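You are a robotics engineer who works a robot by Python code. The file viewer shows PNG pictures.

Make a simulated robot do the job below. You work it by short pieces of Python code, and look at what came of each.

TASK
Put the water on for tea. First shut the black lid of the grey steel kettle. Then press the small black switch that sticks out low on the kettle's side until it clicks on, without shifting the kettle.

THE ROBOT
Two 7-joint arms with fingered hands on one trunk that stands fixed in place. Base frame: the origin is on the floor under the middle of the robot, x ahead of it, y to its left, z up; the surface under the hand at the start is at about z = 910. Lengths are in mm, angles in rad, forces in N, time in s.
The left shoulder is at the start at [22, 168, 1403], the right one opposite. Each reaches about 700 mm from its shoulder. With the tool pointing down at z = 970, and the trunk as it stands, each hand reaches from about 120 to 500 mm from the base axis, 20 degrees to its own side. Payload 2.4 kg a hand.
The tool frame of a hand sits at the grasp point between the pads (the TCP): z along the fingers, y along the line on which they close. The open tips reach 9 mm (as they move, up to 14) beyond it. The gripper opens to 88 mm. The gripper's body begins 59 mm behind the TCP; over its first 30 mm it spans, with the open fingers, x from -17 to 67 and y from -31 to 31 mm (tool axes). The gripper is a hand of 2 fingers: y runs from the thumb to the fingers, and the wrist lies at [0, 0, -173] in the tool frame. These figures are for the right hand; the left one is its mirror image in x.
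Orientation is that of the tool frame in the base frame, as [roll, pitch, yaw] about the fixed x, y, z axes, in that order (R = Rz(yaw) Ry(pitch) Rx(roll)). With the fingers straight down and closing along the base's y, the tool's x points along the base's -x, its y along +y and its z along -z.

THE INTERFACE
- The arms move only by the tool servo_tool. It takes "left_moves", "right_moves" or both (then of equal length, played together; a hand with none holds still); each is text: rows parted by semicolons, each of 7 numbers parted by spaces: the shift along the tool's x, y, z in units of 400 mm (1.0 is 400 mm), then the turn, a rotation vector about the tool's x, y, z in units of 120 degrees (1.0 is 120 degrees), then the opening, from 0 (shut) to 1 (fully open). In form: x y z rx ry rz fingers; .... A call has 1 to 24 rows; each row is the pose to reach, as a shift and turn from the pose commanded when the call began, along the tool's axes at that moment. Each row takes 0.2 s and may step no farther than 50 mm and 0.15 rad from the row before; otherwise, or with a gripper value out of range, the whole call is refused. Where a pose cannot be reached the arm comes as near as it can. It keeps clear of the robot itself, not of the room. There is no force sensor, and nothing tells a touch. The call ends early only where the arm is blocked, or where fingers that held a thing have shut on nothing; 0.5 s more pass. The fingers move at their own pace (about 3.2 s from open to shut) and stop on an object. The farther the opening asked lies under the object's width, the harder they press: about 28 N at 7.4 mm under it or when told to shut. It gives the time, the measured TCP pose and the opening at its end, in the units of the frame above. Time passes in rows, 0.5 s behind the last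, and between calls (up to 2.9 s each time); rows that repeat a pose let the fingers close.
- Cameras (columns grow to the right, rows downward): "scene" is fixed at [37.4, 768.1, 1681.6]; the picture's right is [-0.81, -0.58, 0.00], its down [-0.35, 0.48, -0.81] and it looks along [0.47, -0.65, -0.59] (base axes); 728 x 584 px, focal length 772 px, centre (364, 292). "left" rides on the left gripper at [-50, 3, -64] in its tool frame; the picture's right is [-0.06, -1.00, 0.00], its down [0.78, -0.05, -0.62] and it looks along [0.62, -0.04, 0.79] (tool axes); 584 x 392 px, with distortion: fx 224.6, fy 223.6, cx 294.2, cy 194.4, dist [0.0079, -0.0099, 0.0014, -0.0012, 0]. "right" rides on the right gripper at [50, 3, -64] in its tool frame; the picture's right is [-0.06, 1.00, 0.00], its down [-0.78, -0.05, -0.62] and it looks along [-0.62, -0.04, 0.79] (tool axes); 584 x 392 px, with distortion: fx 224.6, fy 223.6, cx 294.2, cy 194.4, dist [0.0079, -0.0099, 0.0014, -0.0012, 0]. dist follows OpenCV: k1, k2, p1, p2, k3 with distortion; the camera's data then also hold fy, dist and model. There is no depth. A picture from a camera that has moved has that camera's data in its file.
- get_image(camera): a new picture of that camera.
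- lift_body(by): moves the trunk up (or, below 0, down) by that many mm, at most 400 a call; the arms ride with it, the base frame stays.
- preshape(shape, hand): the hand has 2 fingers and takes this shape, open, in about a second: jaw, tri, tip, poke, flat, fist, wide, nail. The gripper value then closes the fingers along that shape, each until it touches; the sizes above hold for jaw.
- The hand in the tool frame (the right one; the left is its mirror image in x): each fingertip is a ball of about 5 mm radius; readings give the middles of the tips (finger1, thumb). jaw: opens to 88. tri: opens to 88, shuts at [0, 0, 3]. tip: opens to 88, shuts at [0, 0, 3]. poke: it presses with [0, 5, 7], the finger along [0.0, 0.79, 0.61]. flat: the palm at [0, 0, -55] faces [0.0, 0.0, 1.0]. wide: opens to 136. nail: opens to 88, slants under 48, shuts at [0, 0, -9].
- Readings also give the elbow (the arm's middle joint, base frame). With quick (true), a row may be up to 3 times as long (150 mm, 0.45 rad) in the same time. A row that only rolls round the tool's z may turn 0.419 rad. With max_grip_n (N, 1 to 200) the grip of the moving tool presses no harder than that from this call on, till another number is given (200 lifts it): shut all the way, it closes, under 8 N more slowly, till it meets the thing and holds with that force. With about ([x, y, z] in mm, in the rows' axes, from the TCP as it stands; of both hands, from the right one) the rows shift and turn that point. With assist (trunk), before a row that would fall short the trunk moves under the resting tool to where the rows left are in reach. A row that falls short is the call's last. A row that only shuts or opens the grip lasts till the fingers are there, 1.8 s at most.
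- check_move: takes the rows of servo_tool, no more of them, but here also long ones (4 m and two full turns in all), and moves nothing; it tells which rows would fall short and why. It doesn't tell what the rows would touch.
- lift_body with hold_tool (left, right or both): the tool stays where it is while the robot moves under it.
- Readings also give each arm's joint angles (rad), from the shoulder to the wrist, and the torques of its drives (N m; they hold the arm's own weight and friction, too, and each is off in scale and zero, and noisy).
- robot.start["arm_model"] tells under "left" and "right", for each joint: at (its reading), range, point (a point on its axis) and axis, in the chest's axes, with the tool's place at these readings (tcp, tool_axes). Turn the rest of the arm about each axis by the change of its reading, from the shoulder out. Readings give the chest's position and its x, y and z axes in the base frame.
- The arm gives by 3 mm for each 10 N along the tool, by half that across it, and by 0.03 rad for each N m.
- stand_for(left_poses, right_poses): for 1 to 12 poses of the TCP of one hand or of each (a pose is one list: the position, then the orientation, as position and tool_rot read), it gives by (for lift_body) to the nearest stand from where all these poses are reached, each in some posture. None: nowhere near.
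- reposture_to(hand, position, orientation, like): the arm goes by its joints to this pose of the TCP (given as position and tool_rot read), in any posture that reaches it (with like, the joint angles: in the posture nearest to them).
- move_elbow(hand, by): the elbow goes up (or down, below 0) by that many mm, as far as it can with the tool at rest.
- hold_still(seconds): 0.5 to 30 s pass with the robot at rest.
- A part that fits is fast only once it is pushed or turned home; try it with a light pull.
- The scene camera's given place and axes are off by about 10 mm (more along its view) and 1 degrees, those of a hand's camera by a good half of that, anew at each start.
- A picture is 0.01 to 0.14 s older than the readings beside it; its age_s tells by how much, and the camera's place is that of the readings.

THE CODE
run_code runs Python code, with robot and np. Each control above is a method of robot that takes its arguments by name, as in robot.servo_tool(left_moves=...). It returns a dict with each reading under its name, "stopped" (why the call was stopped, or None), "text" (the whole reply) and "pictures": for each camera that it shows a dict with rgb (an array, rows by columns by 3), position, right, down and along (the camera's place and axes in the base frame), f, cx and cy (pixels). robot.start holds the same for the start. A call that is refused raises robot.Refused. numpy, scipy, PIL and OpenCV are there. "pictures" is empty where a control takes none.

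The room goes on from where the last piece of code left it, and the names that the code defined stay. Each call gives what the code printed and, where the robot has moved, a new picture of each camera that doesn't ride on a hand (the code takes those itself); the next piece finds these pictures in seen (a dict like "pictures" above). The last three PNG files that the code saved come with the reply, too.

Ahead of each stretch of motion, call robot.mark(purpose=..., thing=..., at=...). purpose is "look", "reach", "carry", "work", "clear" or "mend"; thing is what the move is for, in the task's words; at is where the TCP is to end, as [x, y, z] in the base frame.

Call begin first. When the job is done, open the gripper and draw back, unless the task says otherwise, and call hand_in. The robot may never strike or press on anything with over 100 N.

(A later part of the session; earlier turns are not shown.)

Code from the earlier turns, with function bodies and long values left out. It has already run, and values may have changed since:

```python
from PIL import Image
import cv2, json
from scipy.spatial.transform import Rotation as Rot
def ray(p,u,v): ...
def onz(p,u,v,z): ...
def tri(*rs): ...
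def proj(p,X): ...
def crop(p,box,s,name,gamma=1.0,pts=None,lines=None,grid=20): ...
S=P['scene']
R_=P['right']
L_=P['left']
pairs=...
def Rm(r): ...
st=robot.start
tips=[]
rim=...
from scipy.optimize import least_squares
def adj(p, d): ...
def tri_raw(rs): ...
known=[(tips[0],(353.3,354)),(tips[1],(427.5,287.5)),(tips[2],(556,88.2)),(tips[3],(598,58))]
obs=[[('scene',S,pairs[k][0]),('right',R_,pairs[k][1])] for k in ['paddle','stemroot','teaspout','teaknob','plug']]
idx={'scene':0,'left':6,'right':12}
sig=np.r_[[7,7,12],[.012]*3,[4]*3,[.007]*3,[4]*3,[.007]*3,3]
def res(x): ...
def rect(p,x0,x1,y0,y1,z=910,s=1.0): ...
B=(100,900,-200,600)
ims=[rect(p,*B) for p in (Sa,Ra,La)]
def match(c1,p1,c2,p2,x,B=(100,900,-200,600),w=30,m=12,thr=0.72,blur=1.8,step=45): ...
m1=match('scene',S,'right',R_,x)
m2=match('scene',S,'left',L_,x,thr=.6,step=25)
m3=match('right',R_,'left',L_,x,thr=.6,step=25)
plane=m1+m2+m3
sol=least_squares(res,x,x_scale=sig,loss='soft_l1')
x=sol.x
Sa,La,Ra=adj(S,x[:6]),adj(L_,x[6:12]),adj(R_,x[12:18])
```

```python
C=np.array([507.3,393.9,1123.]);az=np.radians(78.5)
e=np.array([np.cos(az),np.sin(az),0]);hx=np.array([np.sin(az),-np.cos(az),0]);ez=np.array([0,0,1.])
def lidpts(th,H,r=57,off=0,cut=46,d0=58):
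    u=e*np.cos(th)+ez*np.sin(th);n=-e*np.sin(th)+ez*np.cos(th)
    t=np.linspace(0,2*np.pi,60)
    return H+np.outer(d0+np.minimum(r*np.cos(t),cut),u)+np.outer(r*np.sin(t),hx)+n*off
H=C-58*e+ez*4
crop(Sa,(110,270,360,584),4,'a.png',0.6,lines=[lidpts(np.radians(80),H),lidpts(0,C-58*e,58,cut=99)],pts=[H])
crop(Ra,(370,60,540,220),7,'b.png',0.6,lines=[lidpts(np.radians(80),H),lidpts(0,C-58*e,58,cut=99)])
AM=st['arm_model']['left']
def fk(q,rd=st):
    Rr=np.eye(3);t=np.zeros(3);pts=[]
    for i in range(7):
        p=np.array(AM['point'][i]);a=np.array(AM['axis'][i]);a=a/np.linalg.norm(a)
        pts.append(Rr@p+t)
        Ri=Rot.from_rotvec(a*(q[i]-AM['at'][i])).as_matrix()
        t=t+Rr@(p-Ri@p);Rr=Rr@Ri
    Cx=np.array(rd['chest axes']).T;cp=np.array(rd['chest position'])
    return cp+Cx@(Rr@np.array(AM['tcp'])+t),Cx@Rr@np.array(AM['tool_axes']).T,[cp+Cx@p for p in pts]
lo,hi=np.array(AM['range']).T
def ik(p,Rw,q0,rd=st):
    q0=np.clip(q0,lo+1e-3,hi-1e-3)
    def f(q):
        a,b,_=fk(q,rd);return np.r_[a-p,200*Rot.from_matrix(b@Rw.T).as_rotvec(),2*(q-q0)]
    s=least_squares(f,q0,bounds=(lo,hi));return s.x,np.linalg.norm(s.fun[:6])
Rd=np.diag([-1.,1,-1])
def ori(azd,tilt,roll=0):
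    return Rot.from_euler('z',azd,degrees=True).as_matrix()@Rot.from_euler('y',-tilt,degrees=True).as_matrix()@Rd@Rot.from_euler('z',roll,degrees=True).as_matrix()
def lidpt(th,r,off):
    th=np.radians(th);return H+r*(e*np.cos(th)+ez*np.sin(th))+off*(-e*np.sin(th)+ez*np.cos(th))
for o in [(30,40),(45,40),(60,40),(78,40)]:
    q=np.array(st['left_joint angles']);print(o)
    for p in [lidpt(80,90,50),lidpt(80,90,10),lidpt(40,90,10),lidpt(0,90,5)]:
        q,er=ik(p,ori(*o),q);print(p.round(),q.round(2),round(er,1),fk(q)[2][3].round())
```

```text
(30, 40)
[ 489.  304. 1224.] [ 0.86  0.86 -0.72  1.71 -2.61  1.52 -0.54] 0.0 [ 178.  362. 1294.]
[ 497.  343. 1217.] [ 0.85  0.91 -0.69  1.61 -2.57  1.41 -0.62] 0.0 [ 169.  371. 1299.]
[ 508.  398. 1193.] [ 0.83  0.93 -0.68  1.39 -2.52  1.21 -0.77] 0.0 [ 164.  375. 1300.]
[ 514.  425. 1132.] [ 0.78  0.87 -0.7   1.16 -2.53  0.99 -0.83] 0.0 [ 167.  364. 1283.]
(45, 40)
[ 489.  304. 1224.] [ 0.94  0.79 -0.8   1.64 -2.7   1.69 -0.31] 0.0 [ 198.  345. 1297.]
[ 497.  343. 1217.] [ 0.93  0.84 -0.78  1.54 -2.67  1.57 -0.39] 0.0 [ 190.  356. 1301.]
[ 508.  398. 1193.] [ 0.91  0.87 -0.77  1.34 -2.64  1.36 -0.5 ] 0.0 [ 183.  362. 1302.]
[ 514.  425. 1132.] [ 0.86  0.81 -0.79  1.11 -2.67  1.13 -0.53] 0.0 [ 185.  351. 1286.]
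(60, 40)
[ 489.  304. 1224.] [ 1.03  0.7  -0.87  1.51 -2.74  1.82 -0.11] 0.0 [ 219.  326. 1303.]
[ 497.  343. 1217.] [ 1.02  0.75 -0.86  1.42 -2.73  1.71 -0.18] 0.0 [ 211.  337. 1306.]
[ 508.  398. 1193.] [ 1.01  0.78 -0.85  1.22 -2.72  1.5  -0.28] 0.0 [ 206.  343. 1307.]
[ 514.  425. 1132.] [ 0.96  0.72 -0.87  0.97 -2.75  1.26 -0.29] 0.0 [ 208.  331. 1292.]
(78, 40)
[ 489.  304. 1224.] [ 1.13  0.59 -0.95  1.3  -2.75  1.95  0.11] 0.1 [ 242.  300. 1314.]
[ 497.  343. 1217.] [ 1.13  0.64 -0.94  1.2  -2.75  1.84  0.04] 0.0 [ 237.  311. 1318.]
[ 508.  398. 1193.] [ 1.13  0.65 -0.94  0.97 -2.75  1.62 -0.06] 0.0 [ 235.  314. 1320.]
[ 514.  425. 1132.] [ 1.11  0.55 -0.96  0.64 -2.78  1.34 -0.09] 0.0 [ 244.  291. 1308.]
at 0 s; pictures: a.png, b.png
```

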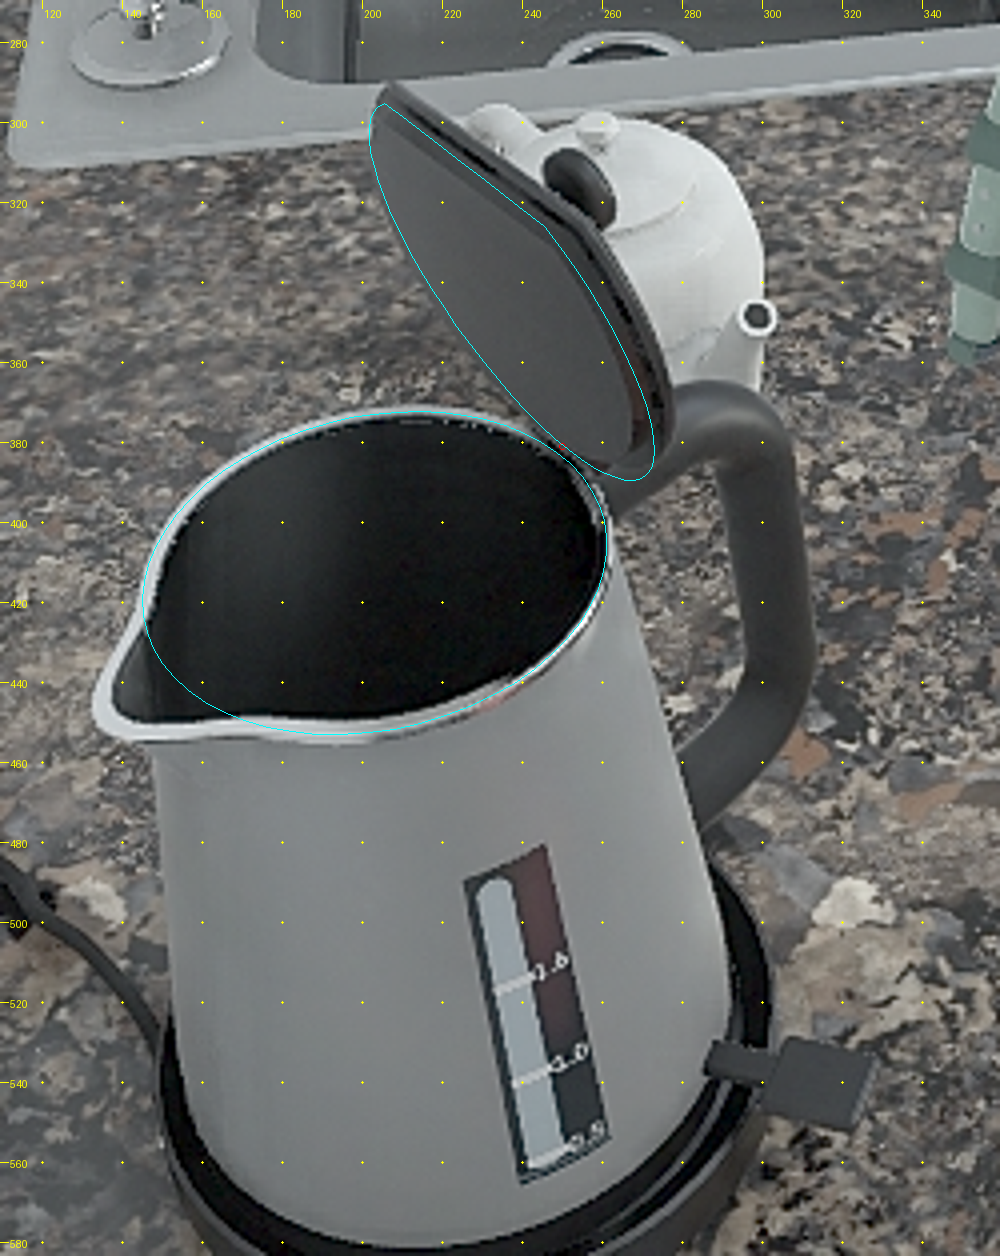

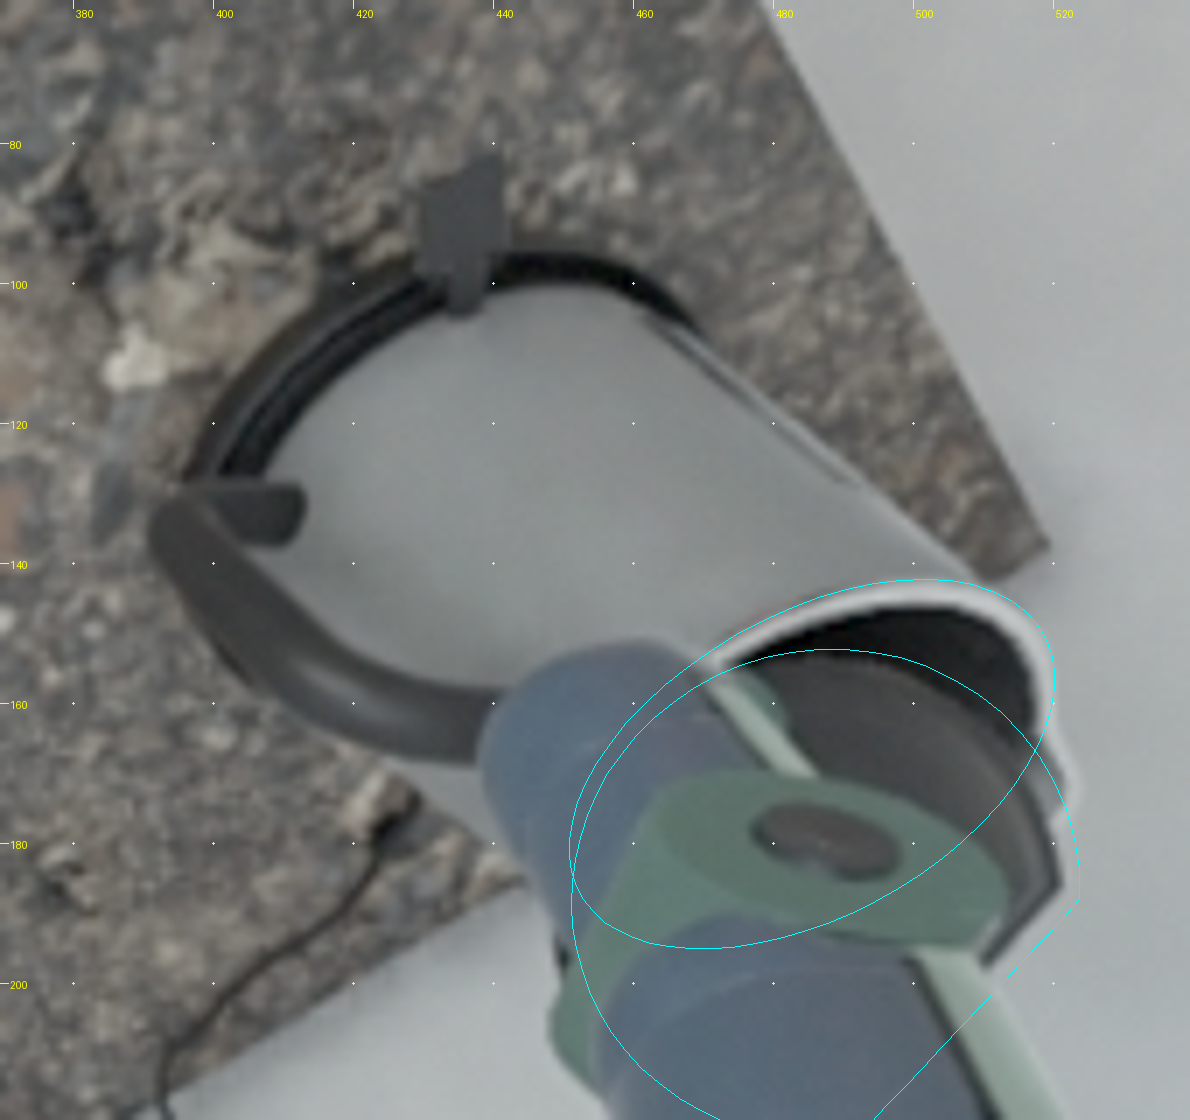

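View /workdir/runs/start0/a.png

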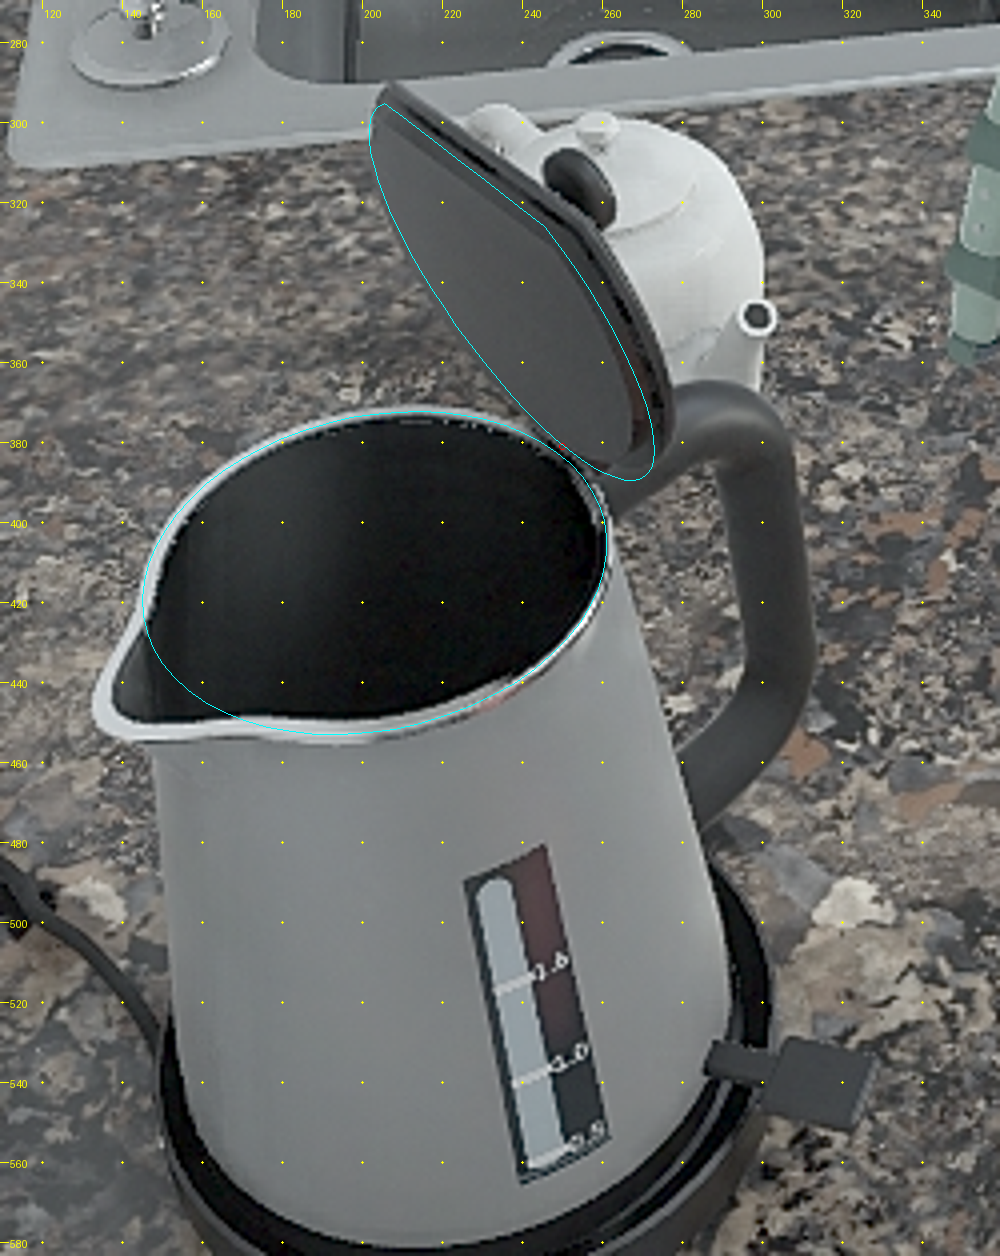

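```python
from scipy.spatial.transform import Slerp
o,d=ray(Sa,254,316);t=((C-o)@hx)/(d@hx);K=o+t*d
th=np.radians(80);print('knob',K,(K-H)@(e*np.cos(th)+ez*np.sin(th)),(K-H)@(-e*np.sin(th)+ez*np.cos(th)))
cmd=[np.array(st['left_position']),Rm(st['left_tool_rot'])]
def rows(poses):
    out=[]
    for p,Rw,g in poses:
        s=cmd[1].T@(p-cmd[0])/400;r=Rot.from_matrix(cmd[1].T@Rw).as_rotvec()/np.radians(120)
        out.append(' '.join('%.5f'%v for v in [*s,*r,g]))
    return '; '.join(out)
def show(r):
    for k in ['stopped','time_s','left_position','left_tool_rot','left_opening','left_fingertips','left_joint angles','left_joint torques','left_elbow','chest position']: print(k,r.get(k))
def go(poses,**kw):
    r=robot.servo_tool(left_moves=rows(poses),**kw);show(r)
    if r['stopped'] is None: cmd[0],cmd[1]=poses[-1][0].copy(),poses[-1][1].copy()
    else: print(r['text']);cmd[0],cmd[1]=np.array(r['left_position']),Rm(r['left_tool_rot'])
    print('aim',poses[-1][0].round(1),'err',(np.array(r['left_position'])-poses[-1][0]).round(1))
    return r
def bez(ctrl,t):
    c=[np.array(v,float) for v in ctrl]
    while len(c)>1: c=[a*(1-t)+b*t for a,b in zip(c,c[1:])]
    return c[0]
def path(ctrl,R1,n,g=0):
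    sl=Slerp([0,1],Rot.from_matrix([cmd[1],R1]));out=[]
    for i in range(1,n+1):
        t=i/n;s=min(1,0.35*t+0.65*(3*t*t-2*t**3))
        out.append((bez([cmd[0]]+ctrl,s),sl(s).as_matrix(),g))
    return out
R1=ori(42,40);p1=lidpt(80,102,58);print(p1)
ps=path([np.array([400,290,1290.]),p1],R1,14)
print(robot.check_move(left_moves=rows(ps))['text'])
ps2=ps[1::2]+[(lidpt(a,96,12),R1,0) for a in range(80,-1,-10)]
print(robot.check_move(left_moves=rows(ps2))['text'])
```

```text
knob [ 493.01293534  323.6768337  1205.92010114] 75.34878113091038 27.158576397911066
[ 487.88022033  298.44873344 1237.52198511]
every row is in reach
left fingertips at the last pose, as now bent (base frame): [[455.0, 335.0, 1236.0], [521.0, 261.0, 1236.0]]
every row is in reach
left fingertips at the last pose, as now bent (base frame): [[482.0, 467.0, 1138.0], [548.0, 394.0, 1138.0]]
at 0 s; pictures: scene
```

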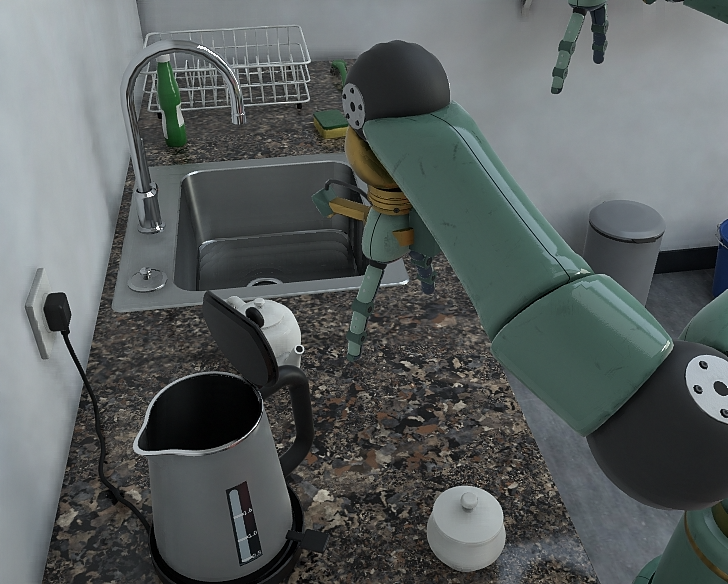

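```python
robot.mark(purpose='reach',thing='black lid of the kettle',at=p1.round(1).tolist())
r=go(ps)
L1=robot.get_image(camera='left')['pictures']['left'];S1=robot.get_image(camera='scene')['pictures']['scene'];rd1=r
crop(adj(L1,x[6:12]),(0,0,584,392),3,'a.png',0.6,lines=[lidpts(np.radians(80),H),lidpts(0,C-58*e,58,cut=99)],pts=[K,[404.1,354.1,952.3]],grid=40)
```

```text
stopped None
time_s 4.1
left_position [486.5, 296.6, 1239.7]
left_tool_rot [-3.14, 0.697, -2.41]
left_opening 10.5
left_fingertips [[0.6, 1.2, 3.0], [-0.1, -20.3, 3.3]]
left_joint angles [1.025, 0.85, -0.895, 1.716, -2.599, 1.688, -0.284]
left_joint torques [5.4, 1.99, 3.08, 1.32, -0.08, -0.01, 0.02]
left_elbow [197.6, 355.4, 1314.6]
chest position [5.6, 2.8, 1402.6]
aim [ 487.9  298.4 1237.5] err [-1.4 -1.8  2.2]
at 4 s; pictures: scene, a.png
```

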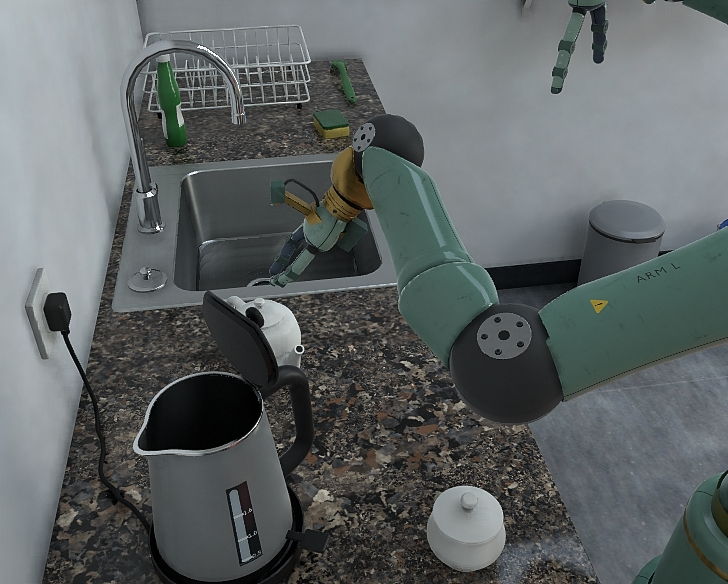

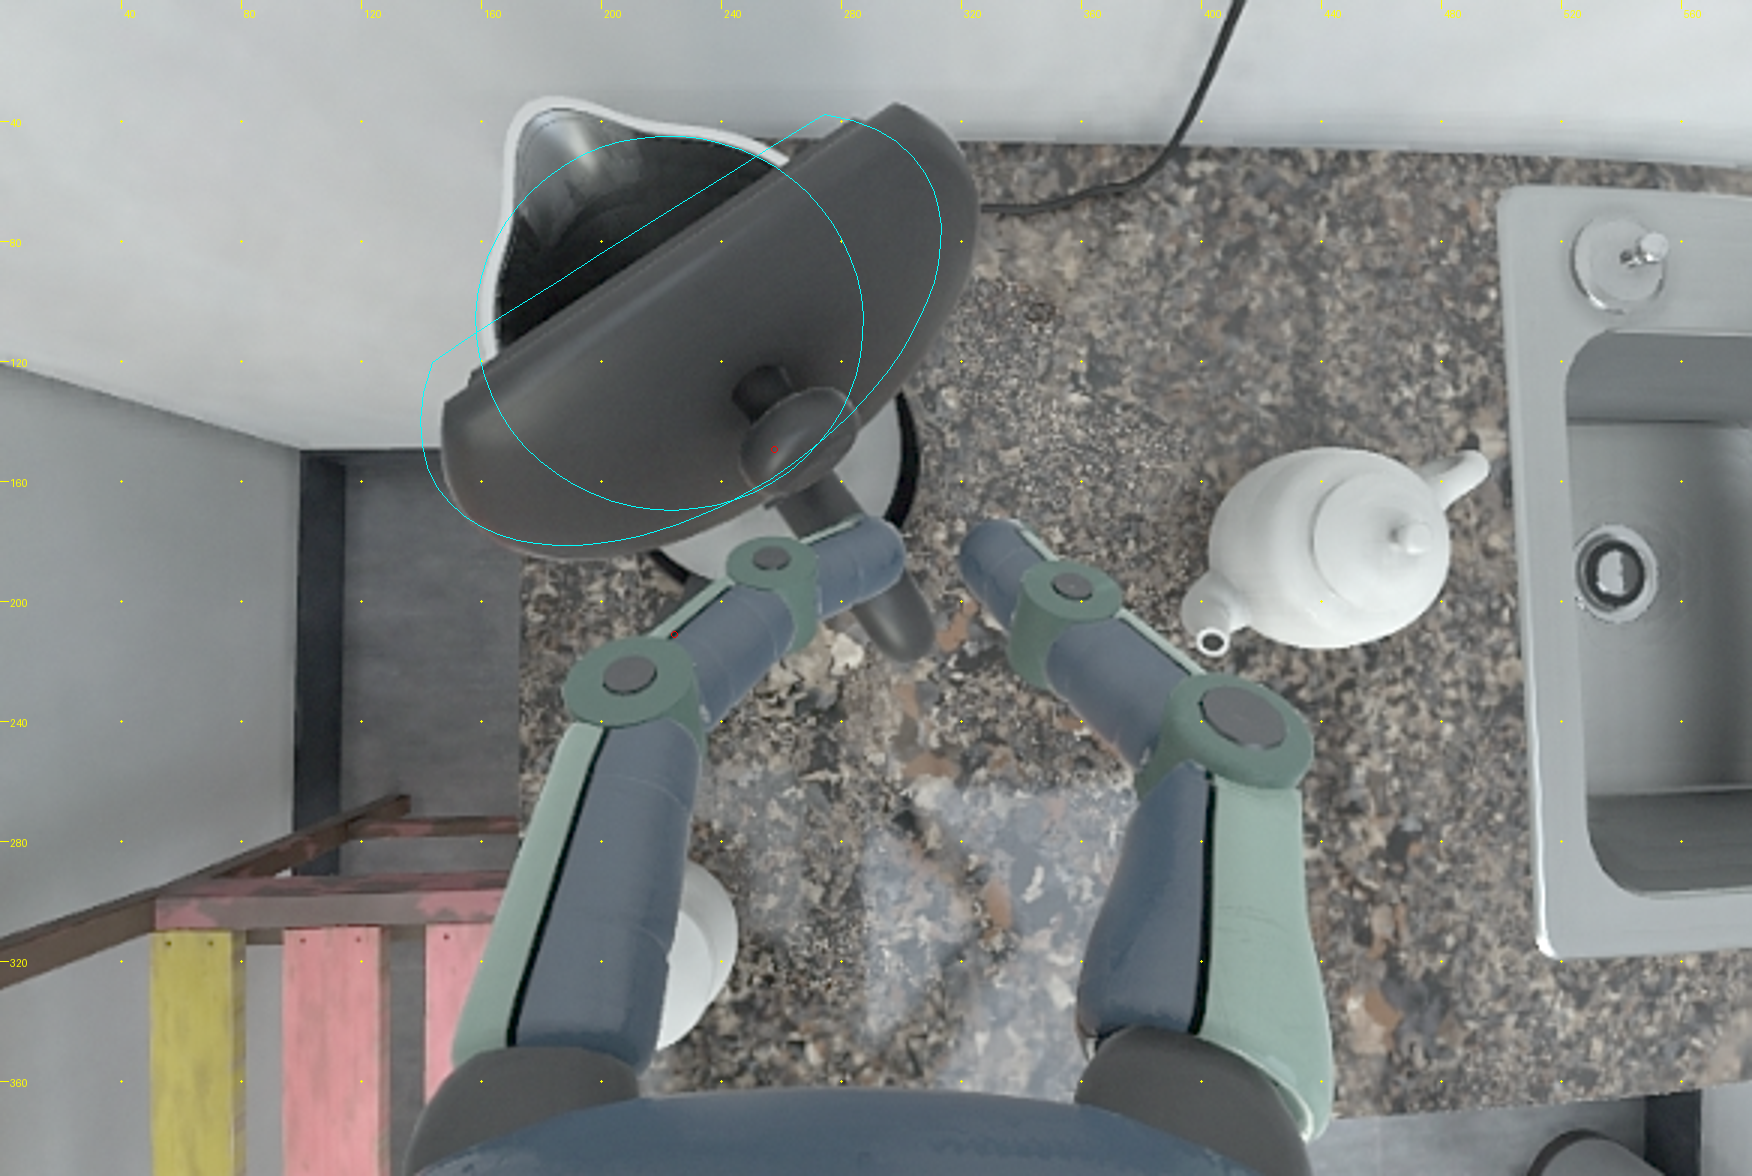

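```python
r=robot.get_image(camera='left');L1=r['pictures']['left'];print(r['text'][:900]);S1=robot.get_image(camera='scene')['pictures']['scene']
crop(L1,(130,20,350,230),6,'a.png',0.55)
crop(adj(S1,x[:6]),(190,220,340,400),7,'b.png',0.55)
```

```text
taken
at 4 s; pictures: a.png, b.png
```

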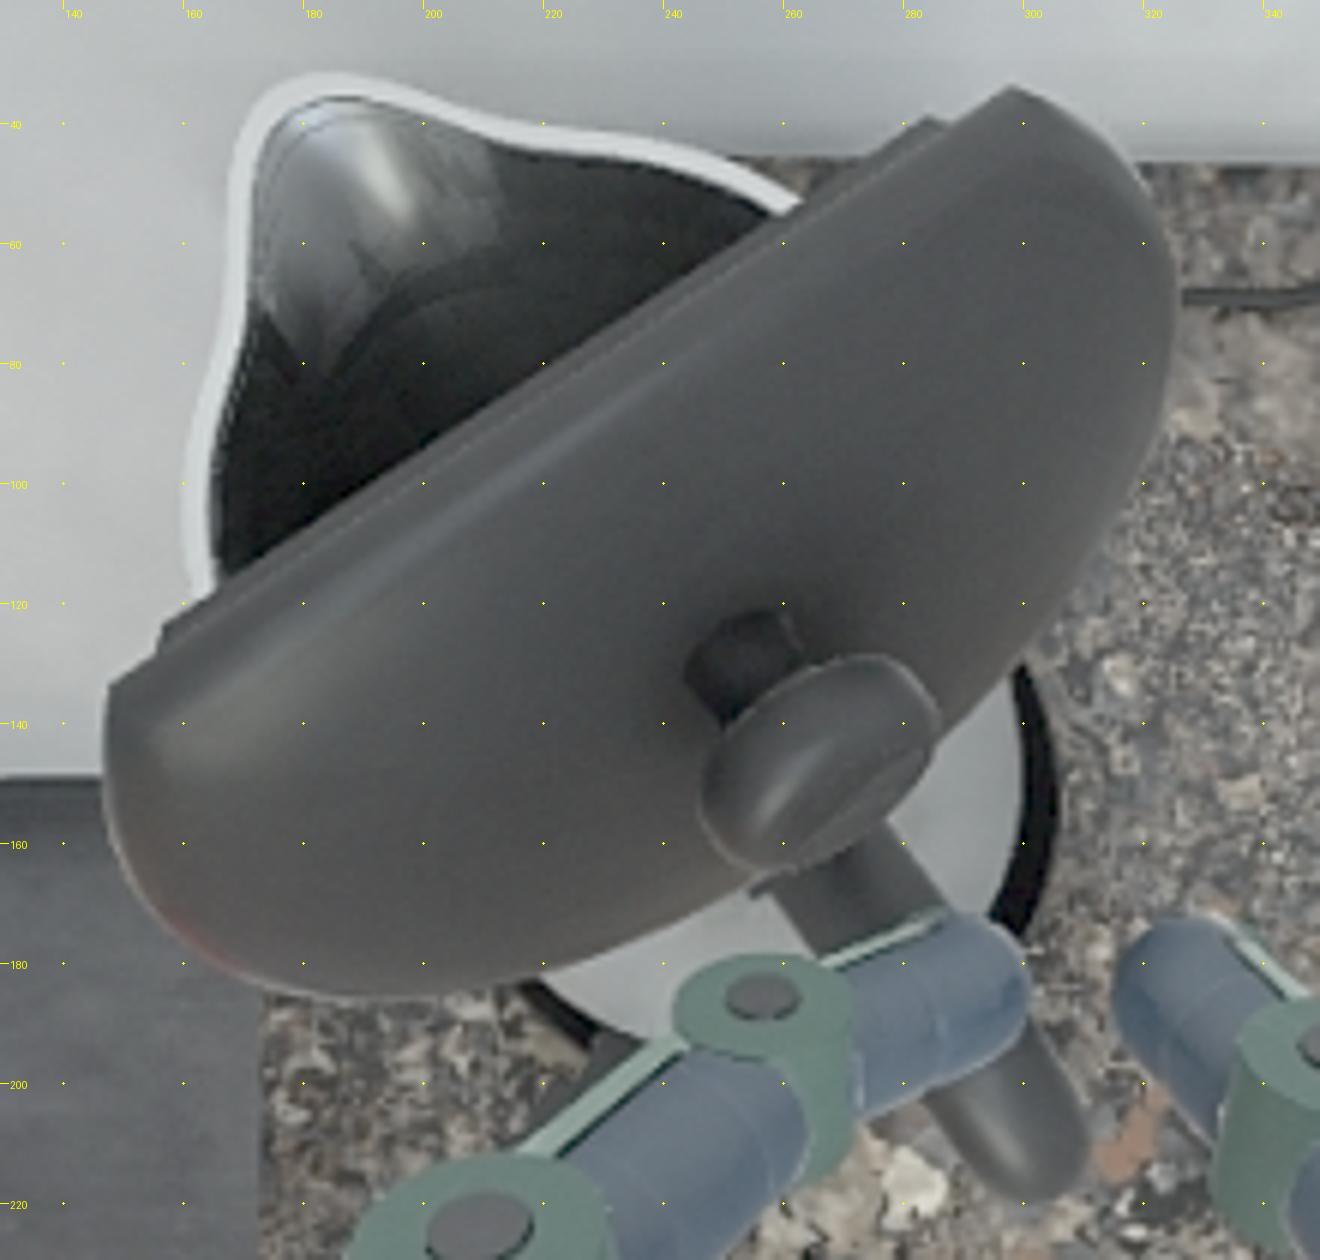

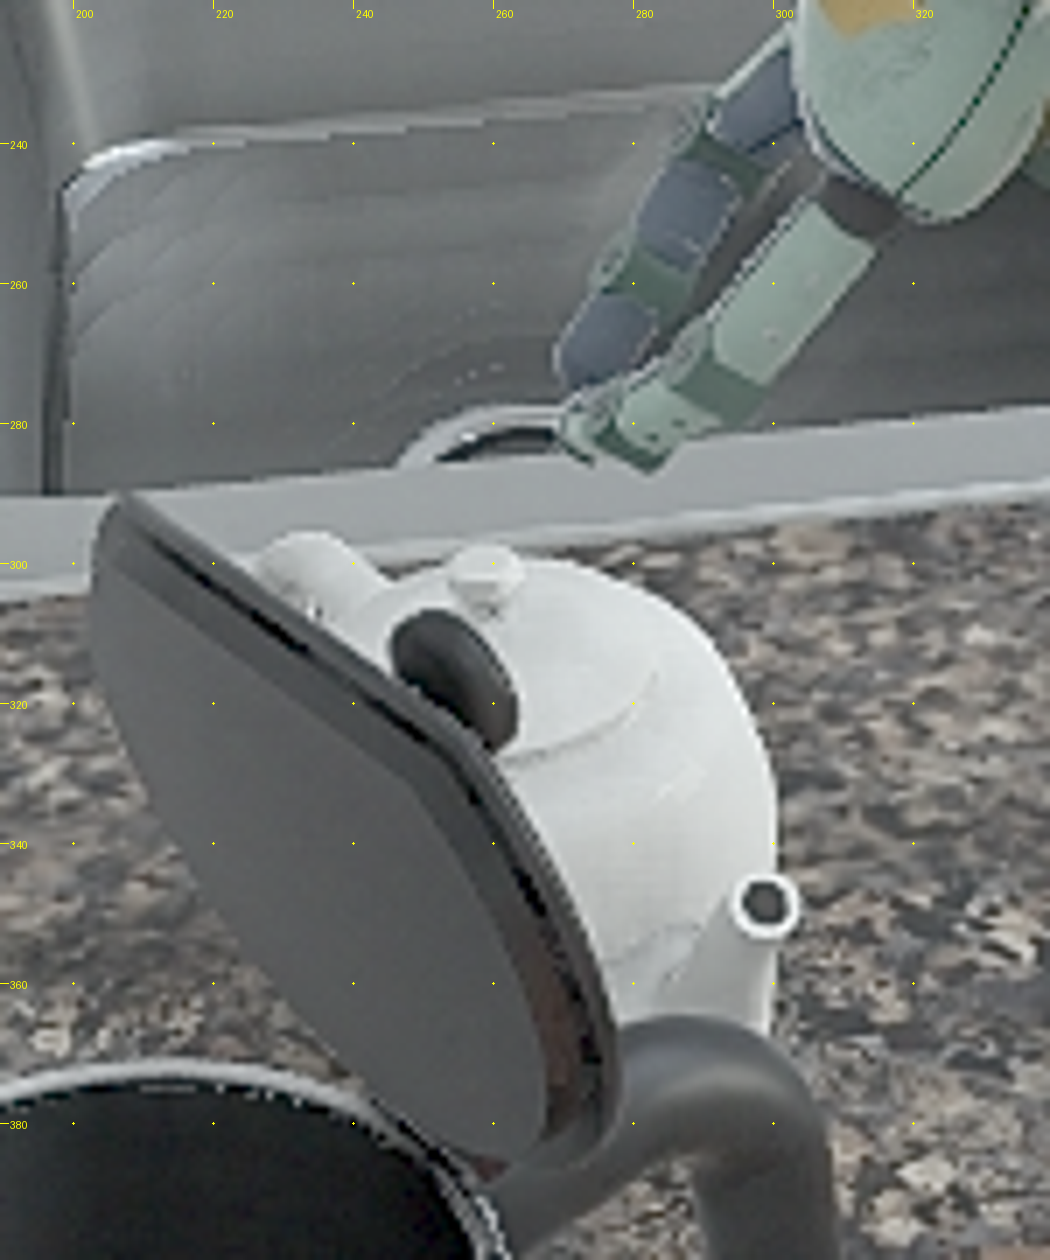

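```python
def tipsof(rd): return [np.array(rd['left_position'])+Rm(rd['left_tool_rot'])@np.array(t) for t in rd['left_fingertips']]
t1=tipsof(rd1);print(proj(Sa,t1),proj(L1,t1),proj(adj(L1,x[6:12]),t1))
m4=match('scene',S1,'left',L1,x,thr=.7,step=40,blur=1.4,m=16);print(len(m4))
plane=m1[::2]+m2[::3]+m3[::3]+m4
known2=[('scene',S,X,uv,1.2) for X,uv in known]+[('scene',S1,t1[1],(274,270),1.2),('left',L1,t1[0],(287,186),3),('left',L1,t1[1],(330,186),3),('left',L_,tips[0],(165,178),3),('left',L_,tips[1],(413,190),3)][:1]
lidobs={'cornerA':[('scene',S1,(207.5,290.5)),('left',L1,(298,34))],
'cornerB':[('scene',S1,(255,326)),('left',L1,(148,134)),('right',R_,(521,186))],
'inA':[('scene',S1,(204.5,299.5)),('left',L1,(284.5,39))],
'inB':[('scene',S1,(247,331)),('left',L1,(157,123.5))],
'knob':[('scene',S1,(254.5,317)),('left',L1,(266,146.5))],
'spout':[('scene',S1,(136,449.5)),('left',L1,(177,36)),('right',R_,(522.5,174))],
'tsp':[('scene',S1,(299,348.7)),('left',L1,(403.7,213.3)),('right',R_,(342.5,178.5))],
'tkn':[('scene',S1,(259,301.3)),('left',L1,(470,178.3)),('right',R_,(332,212))]}
obs=[obs[0],obs[1],obs[5]]+list(lidobs.values())
def res(x):
    r=list(x/sig*1.5);cache={}
    def A(c,p):
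        if id(p) not in cache: cache[id(p)]=adj(p,x[idx[c]:idx[c]+6])
        return cache[id(p)]
    for c,p,X,uv,s in known2: r+=list((proj(A(c,p),X)[0]-uv)/s)
    for grp,pl in ((obs,0),(plane,1)):
        for o in grp:
            X=tri_raw([ray(A(c,p),*uv) for c,p,uv in o])
            for c,p,uv in o: r+=list((proj(A(c,p),X)[0]-uv)/(1.5 if c=='scene' else 1))
            if pl: r.append((X[2]-910-x[18])/3)
    return np.array(r)
sol=least_squares(res,x,x_scale=sig,loss='soft_l1',f_scale=2);x=sol.x;np.set_printoptions(suppress=True);print(x.round(3),sol.cost)
AD=lambda c,p:adj(p,x[idx[c]:idx[c]+6])
G={}
for k,o in list(lidobs.items())+[('paddle',obs[0]),('root',obs[1]),('sugar',obs[2])]:
    G[k],er=tri(*[ray(AD(c,p),*uv) for c,p,uv in o]);print(k,G[k],er)
Sa=AD('scene',S)
rimL=[(163.5,116),(161.5,105),(162.5,92),(240,45.5),(250,49),(260,54)]
def fr(v):
    Q=np.array([onz(Sa,*uv,v[2]) for uv in rim]+[onz(AD('left',L1),*uv,v[2]) for uv in rimL])
    return np.linalg.norm(Q[:,:2]-v[:2],axis=1)-v[3]
s=least_squares(fr,[507,394,1123,58]);print(s.x,s.fun.round(1))
print([ (proj(AD(c,p),X)[0]-uv).round(1) for c,p,X,uv,_ in known2])
```

```text
[[273.02096217 280.88639759]
 [272.11906849 268.86460104]] [[290.76118892 188.66317908]
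 [347.80486837 189.46855904]] [[282.65080485 185.64656367]
 [335.53171062 185.83462466]]
57
[ 4.232 -0.892  8.114  0.011 -0.005  0.007  1.485  2.644 -5.481  0.006
  0.001  0.01  -0.28   4.813 10.271 -0.003 -0.004  0.007  1.885] 75.14214309873628
cornerA [ 538.8  341.8 1229.2] [0.4, 0.4]
cornerB [ 461.4  356.6 1228.6] [0.6, 0.2, 0.7]
inA [ 537.1  348.3 1222.2] [0.1, 0.1]
inB [ 466.9  361.3 1222.5] [0.4, 0.4]
knob [ 495.8  322.8 1202.6] [0.3, 0.3]
spout [ 521.8  472.1 1122.2] [1.3, 1.3, 2.2]
tsp [ 590.2  157.  1002.8] [0.5, 0.4, 0.1]
tkn [ 684.1  130.9 1026.4] [1.0, 1.2, 0.5]
paddle [404.1 356.8 951.4] [0.7, 0.7]
root [434.5 368.1 949.7] [1.1, 1.1]
sugar [ 274.3  246.9 1002.3] [0.3, 0.9, 0.6]
[ 508.88208644  394.4971141  1121.72198695   57.94425421] [-0.4  1.3  2.1  0.9 -0.6 -0.8 -0.5 -0.1 -0.6  0.5  1.2  0.6 -0.6 -0.7
  0.1  0.4 -0.7 -1.1 -1. ]
[array([ 1.7, -0.9]), array([ 0.1, -0.6]), array([-0.3,  0.8]), array([-1.3,  0.7]), array([-0.7, -1.3])]
at 4 s; pictures: none, as the robot has not moved
```

```python
C=s.x[:3].copy();az=np.radians(79.2);e=np.array([np.cos(az),np.sin(az),0]);hx=np.array([np.sin(az),-np.cos(az),0])
H=C-62*e+4*ez;TH=81
def tolid(X,th):
    th=np.radians(th);D=np.array(X)-H
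    return np.array([D@hx,D@(e*np.cos(th)+ez*np.sin(th)),D@(-e*np.sin(th)+ez*np.cos(th))])
for k in ['cornerA','cornerB','inA','inB','knob']: print(k,tolid(G[k],TH).round(1))
La1=AD('left',L1)
def onlid(p,uv,i,val):
    o,d=ray(p,*uv);a=tolid(o,TH);b=tolid(o+d,TH)-a;return (a+b*(val-a[i])/b[i]).round(1)
print('stem base',onlid(La1,(253,129.5),1,74.2))
print('edge n=0',[onlid(La1,uv,2,0) for uv in [(147,150),(155,170),(170,182),(200,185),(230,178),(300,128),(320,96),(325,70),(317,46)]])
print('edge scene n=0',[onlid(Sa,uv,2,0) for uv in [(266,342),(274,360),(277,375),(273,384)]])
print('inner scene',[onlid(Sa,uv,2,-7) for uv in [(203,310),(210,335),(225,360),(245,378),(260,385),(267,378),(264,360),(256,342)]])
Rt=Rm(rd1['left_tool_rot']);pt=np.array(rd1['left_position'])
for uv in [(256.5,185.5),(209.5,224.5),(357.5,195),(414,239)]:
    o,d=ray(La1,*uv);o=Rt.T@(o-pt);d=Rt.T@d;print((o+d*(-7-o[0])/d[0]).round(1))
fing=np.array([[0,5.5,3],[0,18,-4],[0,30,-21],[0,22,-59]]);F=[]
for sg in (1,-1):
    for a,b in zip(fing,fing[1:]):
        for t in np.linspace(0,1,6): F.append((a+(b-a)*t)*[1,sg,1])
F=np.array(F)
def lidpose(th,r,n,lat,Rw): return (lidpt(th,r,n)+lat*hx-Rw@np.array([0,0,3.]),Rw,0)
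print('now',tolid(pt,TH))
app=[lidpose(TH,99,45,-12,R1),lidpose(TH,95,34,-22,R1),lidpose(TH,91,23,-27,R1),lidpose(TH,89,15,-28,R1)]
angs=[77,71,64,56,48,40,32,25,18,12,8,5,3,1.5,0]
arc=[lidpose(a,88,11,-28,ori(42-17*(1-a/81),40-7*(1-a/81))) for a in angs]
for a,(p,Rw,g) in zip([TH]*4+angs,app+arc):
    Q=np.array([tolid(p+Rw@f,a) for f in F]);k=Q-[0,74.2,22.8]
    dk=np.sqrt(np.maximum(np.hypot(k[:,0],k[:,1])-6,0)**2+k[:,2]**2)-12
    ins=(np.hypot(Q[:,0],Q[:,1]-62)<58)&(Q[:,1]<106)
    print(a,p.round(),'knob gap',dk.min().round(1),'min n',Q[ins,2].min().round(1))
print(robot.check_move(left_moves=rows(app+arc))['text'])
```

```text
cornerA [ 39.3 104.7   0.5]
cornerB [-39.5 104.1   0.4]
inA [36.4 98.7 -6.5]
inB [-35.   99.   -6.1]
knob [ 0.6 74.2 22.8]
stem base [ 0.5 74.2  9.8]
edge n=0 [array([-46.7,  95.3,   0. ]), array([-55.2,  78.6,   0. ]), array([-59.1,  59.4,   0. ]), array([-52.4,  31.5,   0. ]), array([-34.3,   9.8,   0. ]), array([38.2, 13.7,  0. ]), array([56.9, 42. ,  0. ]), array([58.7, 67.3, -0. ]), array([51.1, 90.4,  0. ])]
edge scene n=0 [array([-53.5,  91.3,   0. ]), array([-58.9,  70.1,   0. ]), array([-56.1,  46.6,   0. ]), array([-42. ,  22.8,   0. ])]
inner scene [array([48.6, 77.4, -7. ]), array([53.7, 37.4, -7. ]), array([37.8,  9.2, -7. ]), array([ 2.9,  5.4, -7. ]), array([-27.1,  16.4,  -7. ]), array([-47.3,  41.9,  -7. ]), array([-52.6,  71.5,  -7. ]), array([-47.5,  92.9,  -7. ])]
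[-7.  11.4 -9.4]
[ -7.   21.4 -27.9]
[ -7.  -21.9 -12.6]
[ -7.  -32.7 -30.9]
now [ -3.64154822 106.57438656  55.71492214]
81 [ 479.  306. 1233.] knob gap 18.7 min n 38.6
81 [ 471.  318. 1227.] knob gap 13.4 min n 27.6
81 [ 468.  329. 1221.] knob gap 9.9 min n 16.6
81 [ 468.  337. 1218.] knob gap 7.4 min n 8.6
77 [ 470.  346. 1216.] knob gap 5.3 min n 4.8
71 [ 472.  356. 1215.] knob gap 4.5 min n 5.2
64 [ 474.  366. 1212.] knob gap 3.6 min n 5.8
56 [ 476.  377. 1207.] knob gap 2.7 min n 6.6
48 [ 478.  388. 1201.] knob gap 2.0 min n 7.7
40 [ 480.  397. 1193.] knob gap 1.5 min n 8.5
32 [ 481.  406. 1184.] knob gap 1.2 min n 8.9
25 [ 482.  412. 1175.] knob gap 1.3 min n 9.2
18 [ 483.  417. 1166.] knob gap 1.6 min n 9.7
12 [ 484.  420. 1157.] knob gap 2.2 min n 10.1
8 [ 484.  422. 1151.] knob gap 2.7 min n 10.4
5 [ 485.  423. 1147.] knob gap 3.1 min n 10.6
3 [ 485.  424. 1144.] knob gap 3.3 min n 10.8
1.5 [ 485.  424. 1142.] knob gap 3.6 min n 10.9
0 [ 485.  425. 1139.] knob gap 3.8 min n 11.0
every row is in reach
left fingertips at the last pose, as now bent (base frame): [[484.0, 425.0, 1138.0], [491.0, 410.0, 1138.0]]
at 4 s; pictures: scene
```

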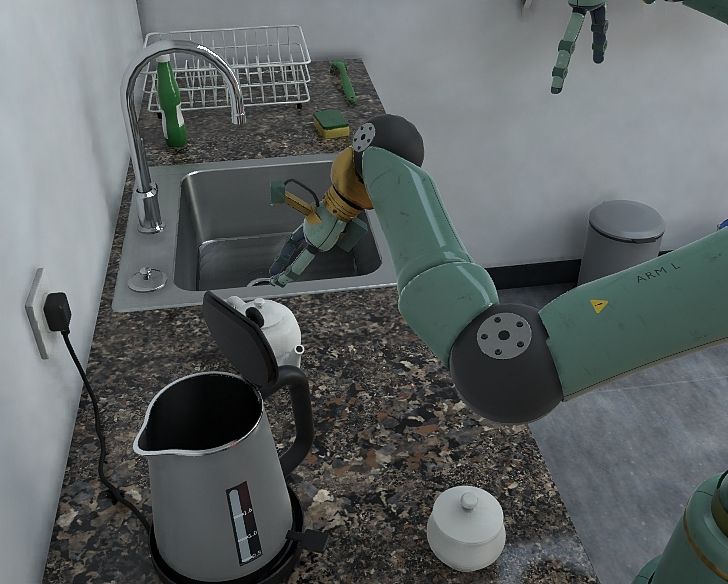

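```python
app=[lidpose(TH,100,45,-13,ori(41,40)),lidpose(TH,95,35,-22,ori(40,40)),lidpose(TH,92,26,-28,ori(39,40)),lidpose(TH,90,18,-30,ori(38,40))]
angs=[78,72,65,57,49,41,33,25,18,12,8,5,2.5,0.5,-1,-2]
arc=[lidpose(a,89,11+3*max(a,0)/81,-30,ori(38-16*(1-a/81),40-7*(1-a/81))) for a in angs]
robot.mark(purpose='work',thing='black lid of the kettle',at=arc[-1][0].round(1).tolist())
rd2=go(app+arc)
L2=robot.get_image(camera='left')['pictures']['left'];S2=robot.get_image(camera='scene')['pictures']['scene'];R2=robot.get_image(camera='right')['pictures']['right']
print(tipsof(rd2))
crop(AD('left',L2),(0,0,584,392),2,'a.png',0.6,grid=40)
crop(AD('scene',S2),(110,270,360,584),4,'b.png',0.6,pts=tipsof(rd2))
crop(AD('right',R2),(370,60,540,220),6,'c.png',0.6)
```

```text
stopped None
time_s 8.8
left_position [483.5, 425.6, 1137.3]
left_tool_rot [3.14, 0.577, -2.762]
left_opening 2.6
left_fingertips [[0.3, 0.1, 1.1], [-0.3, -3.4, 0.0]]
left_joint angles [0.813, 1.072, -0.864, 1.316, -2.225, 1.0, -0.953]
left_joint torques [3.28, 3.37, 2.29, 0.42, -0.01, -0.04, -0.04]
left_elbow [141.6, 395.3, 1313.7]
chest position [5.1, 3.0, 1402.6]
aim [ 483.   426.4 1136.1] err [ 0.5 -0.8  1.2]
[array([ 483.78603051,  425.82365918, 1136.21456777]), array([ 484.99611834,  422.5362911 , 1137.45911528])]
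at 9 s; pictures: scene, a.png, b.png, c.png
```

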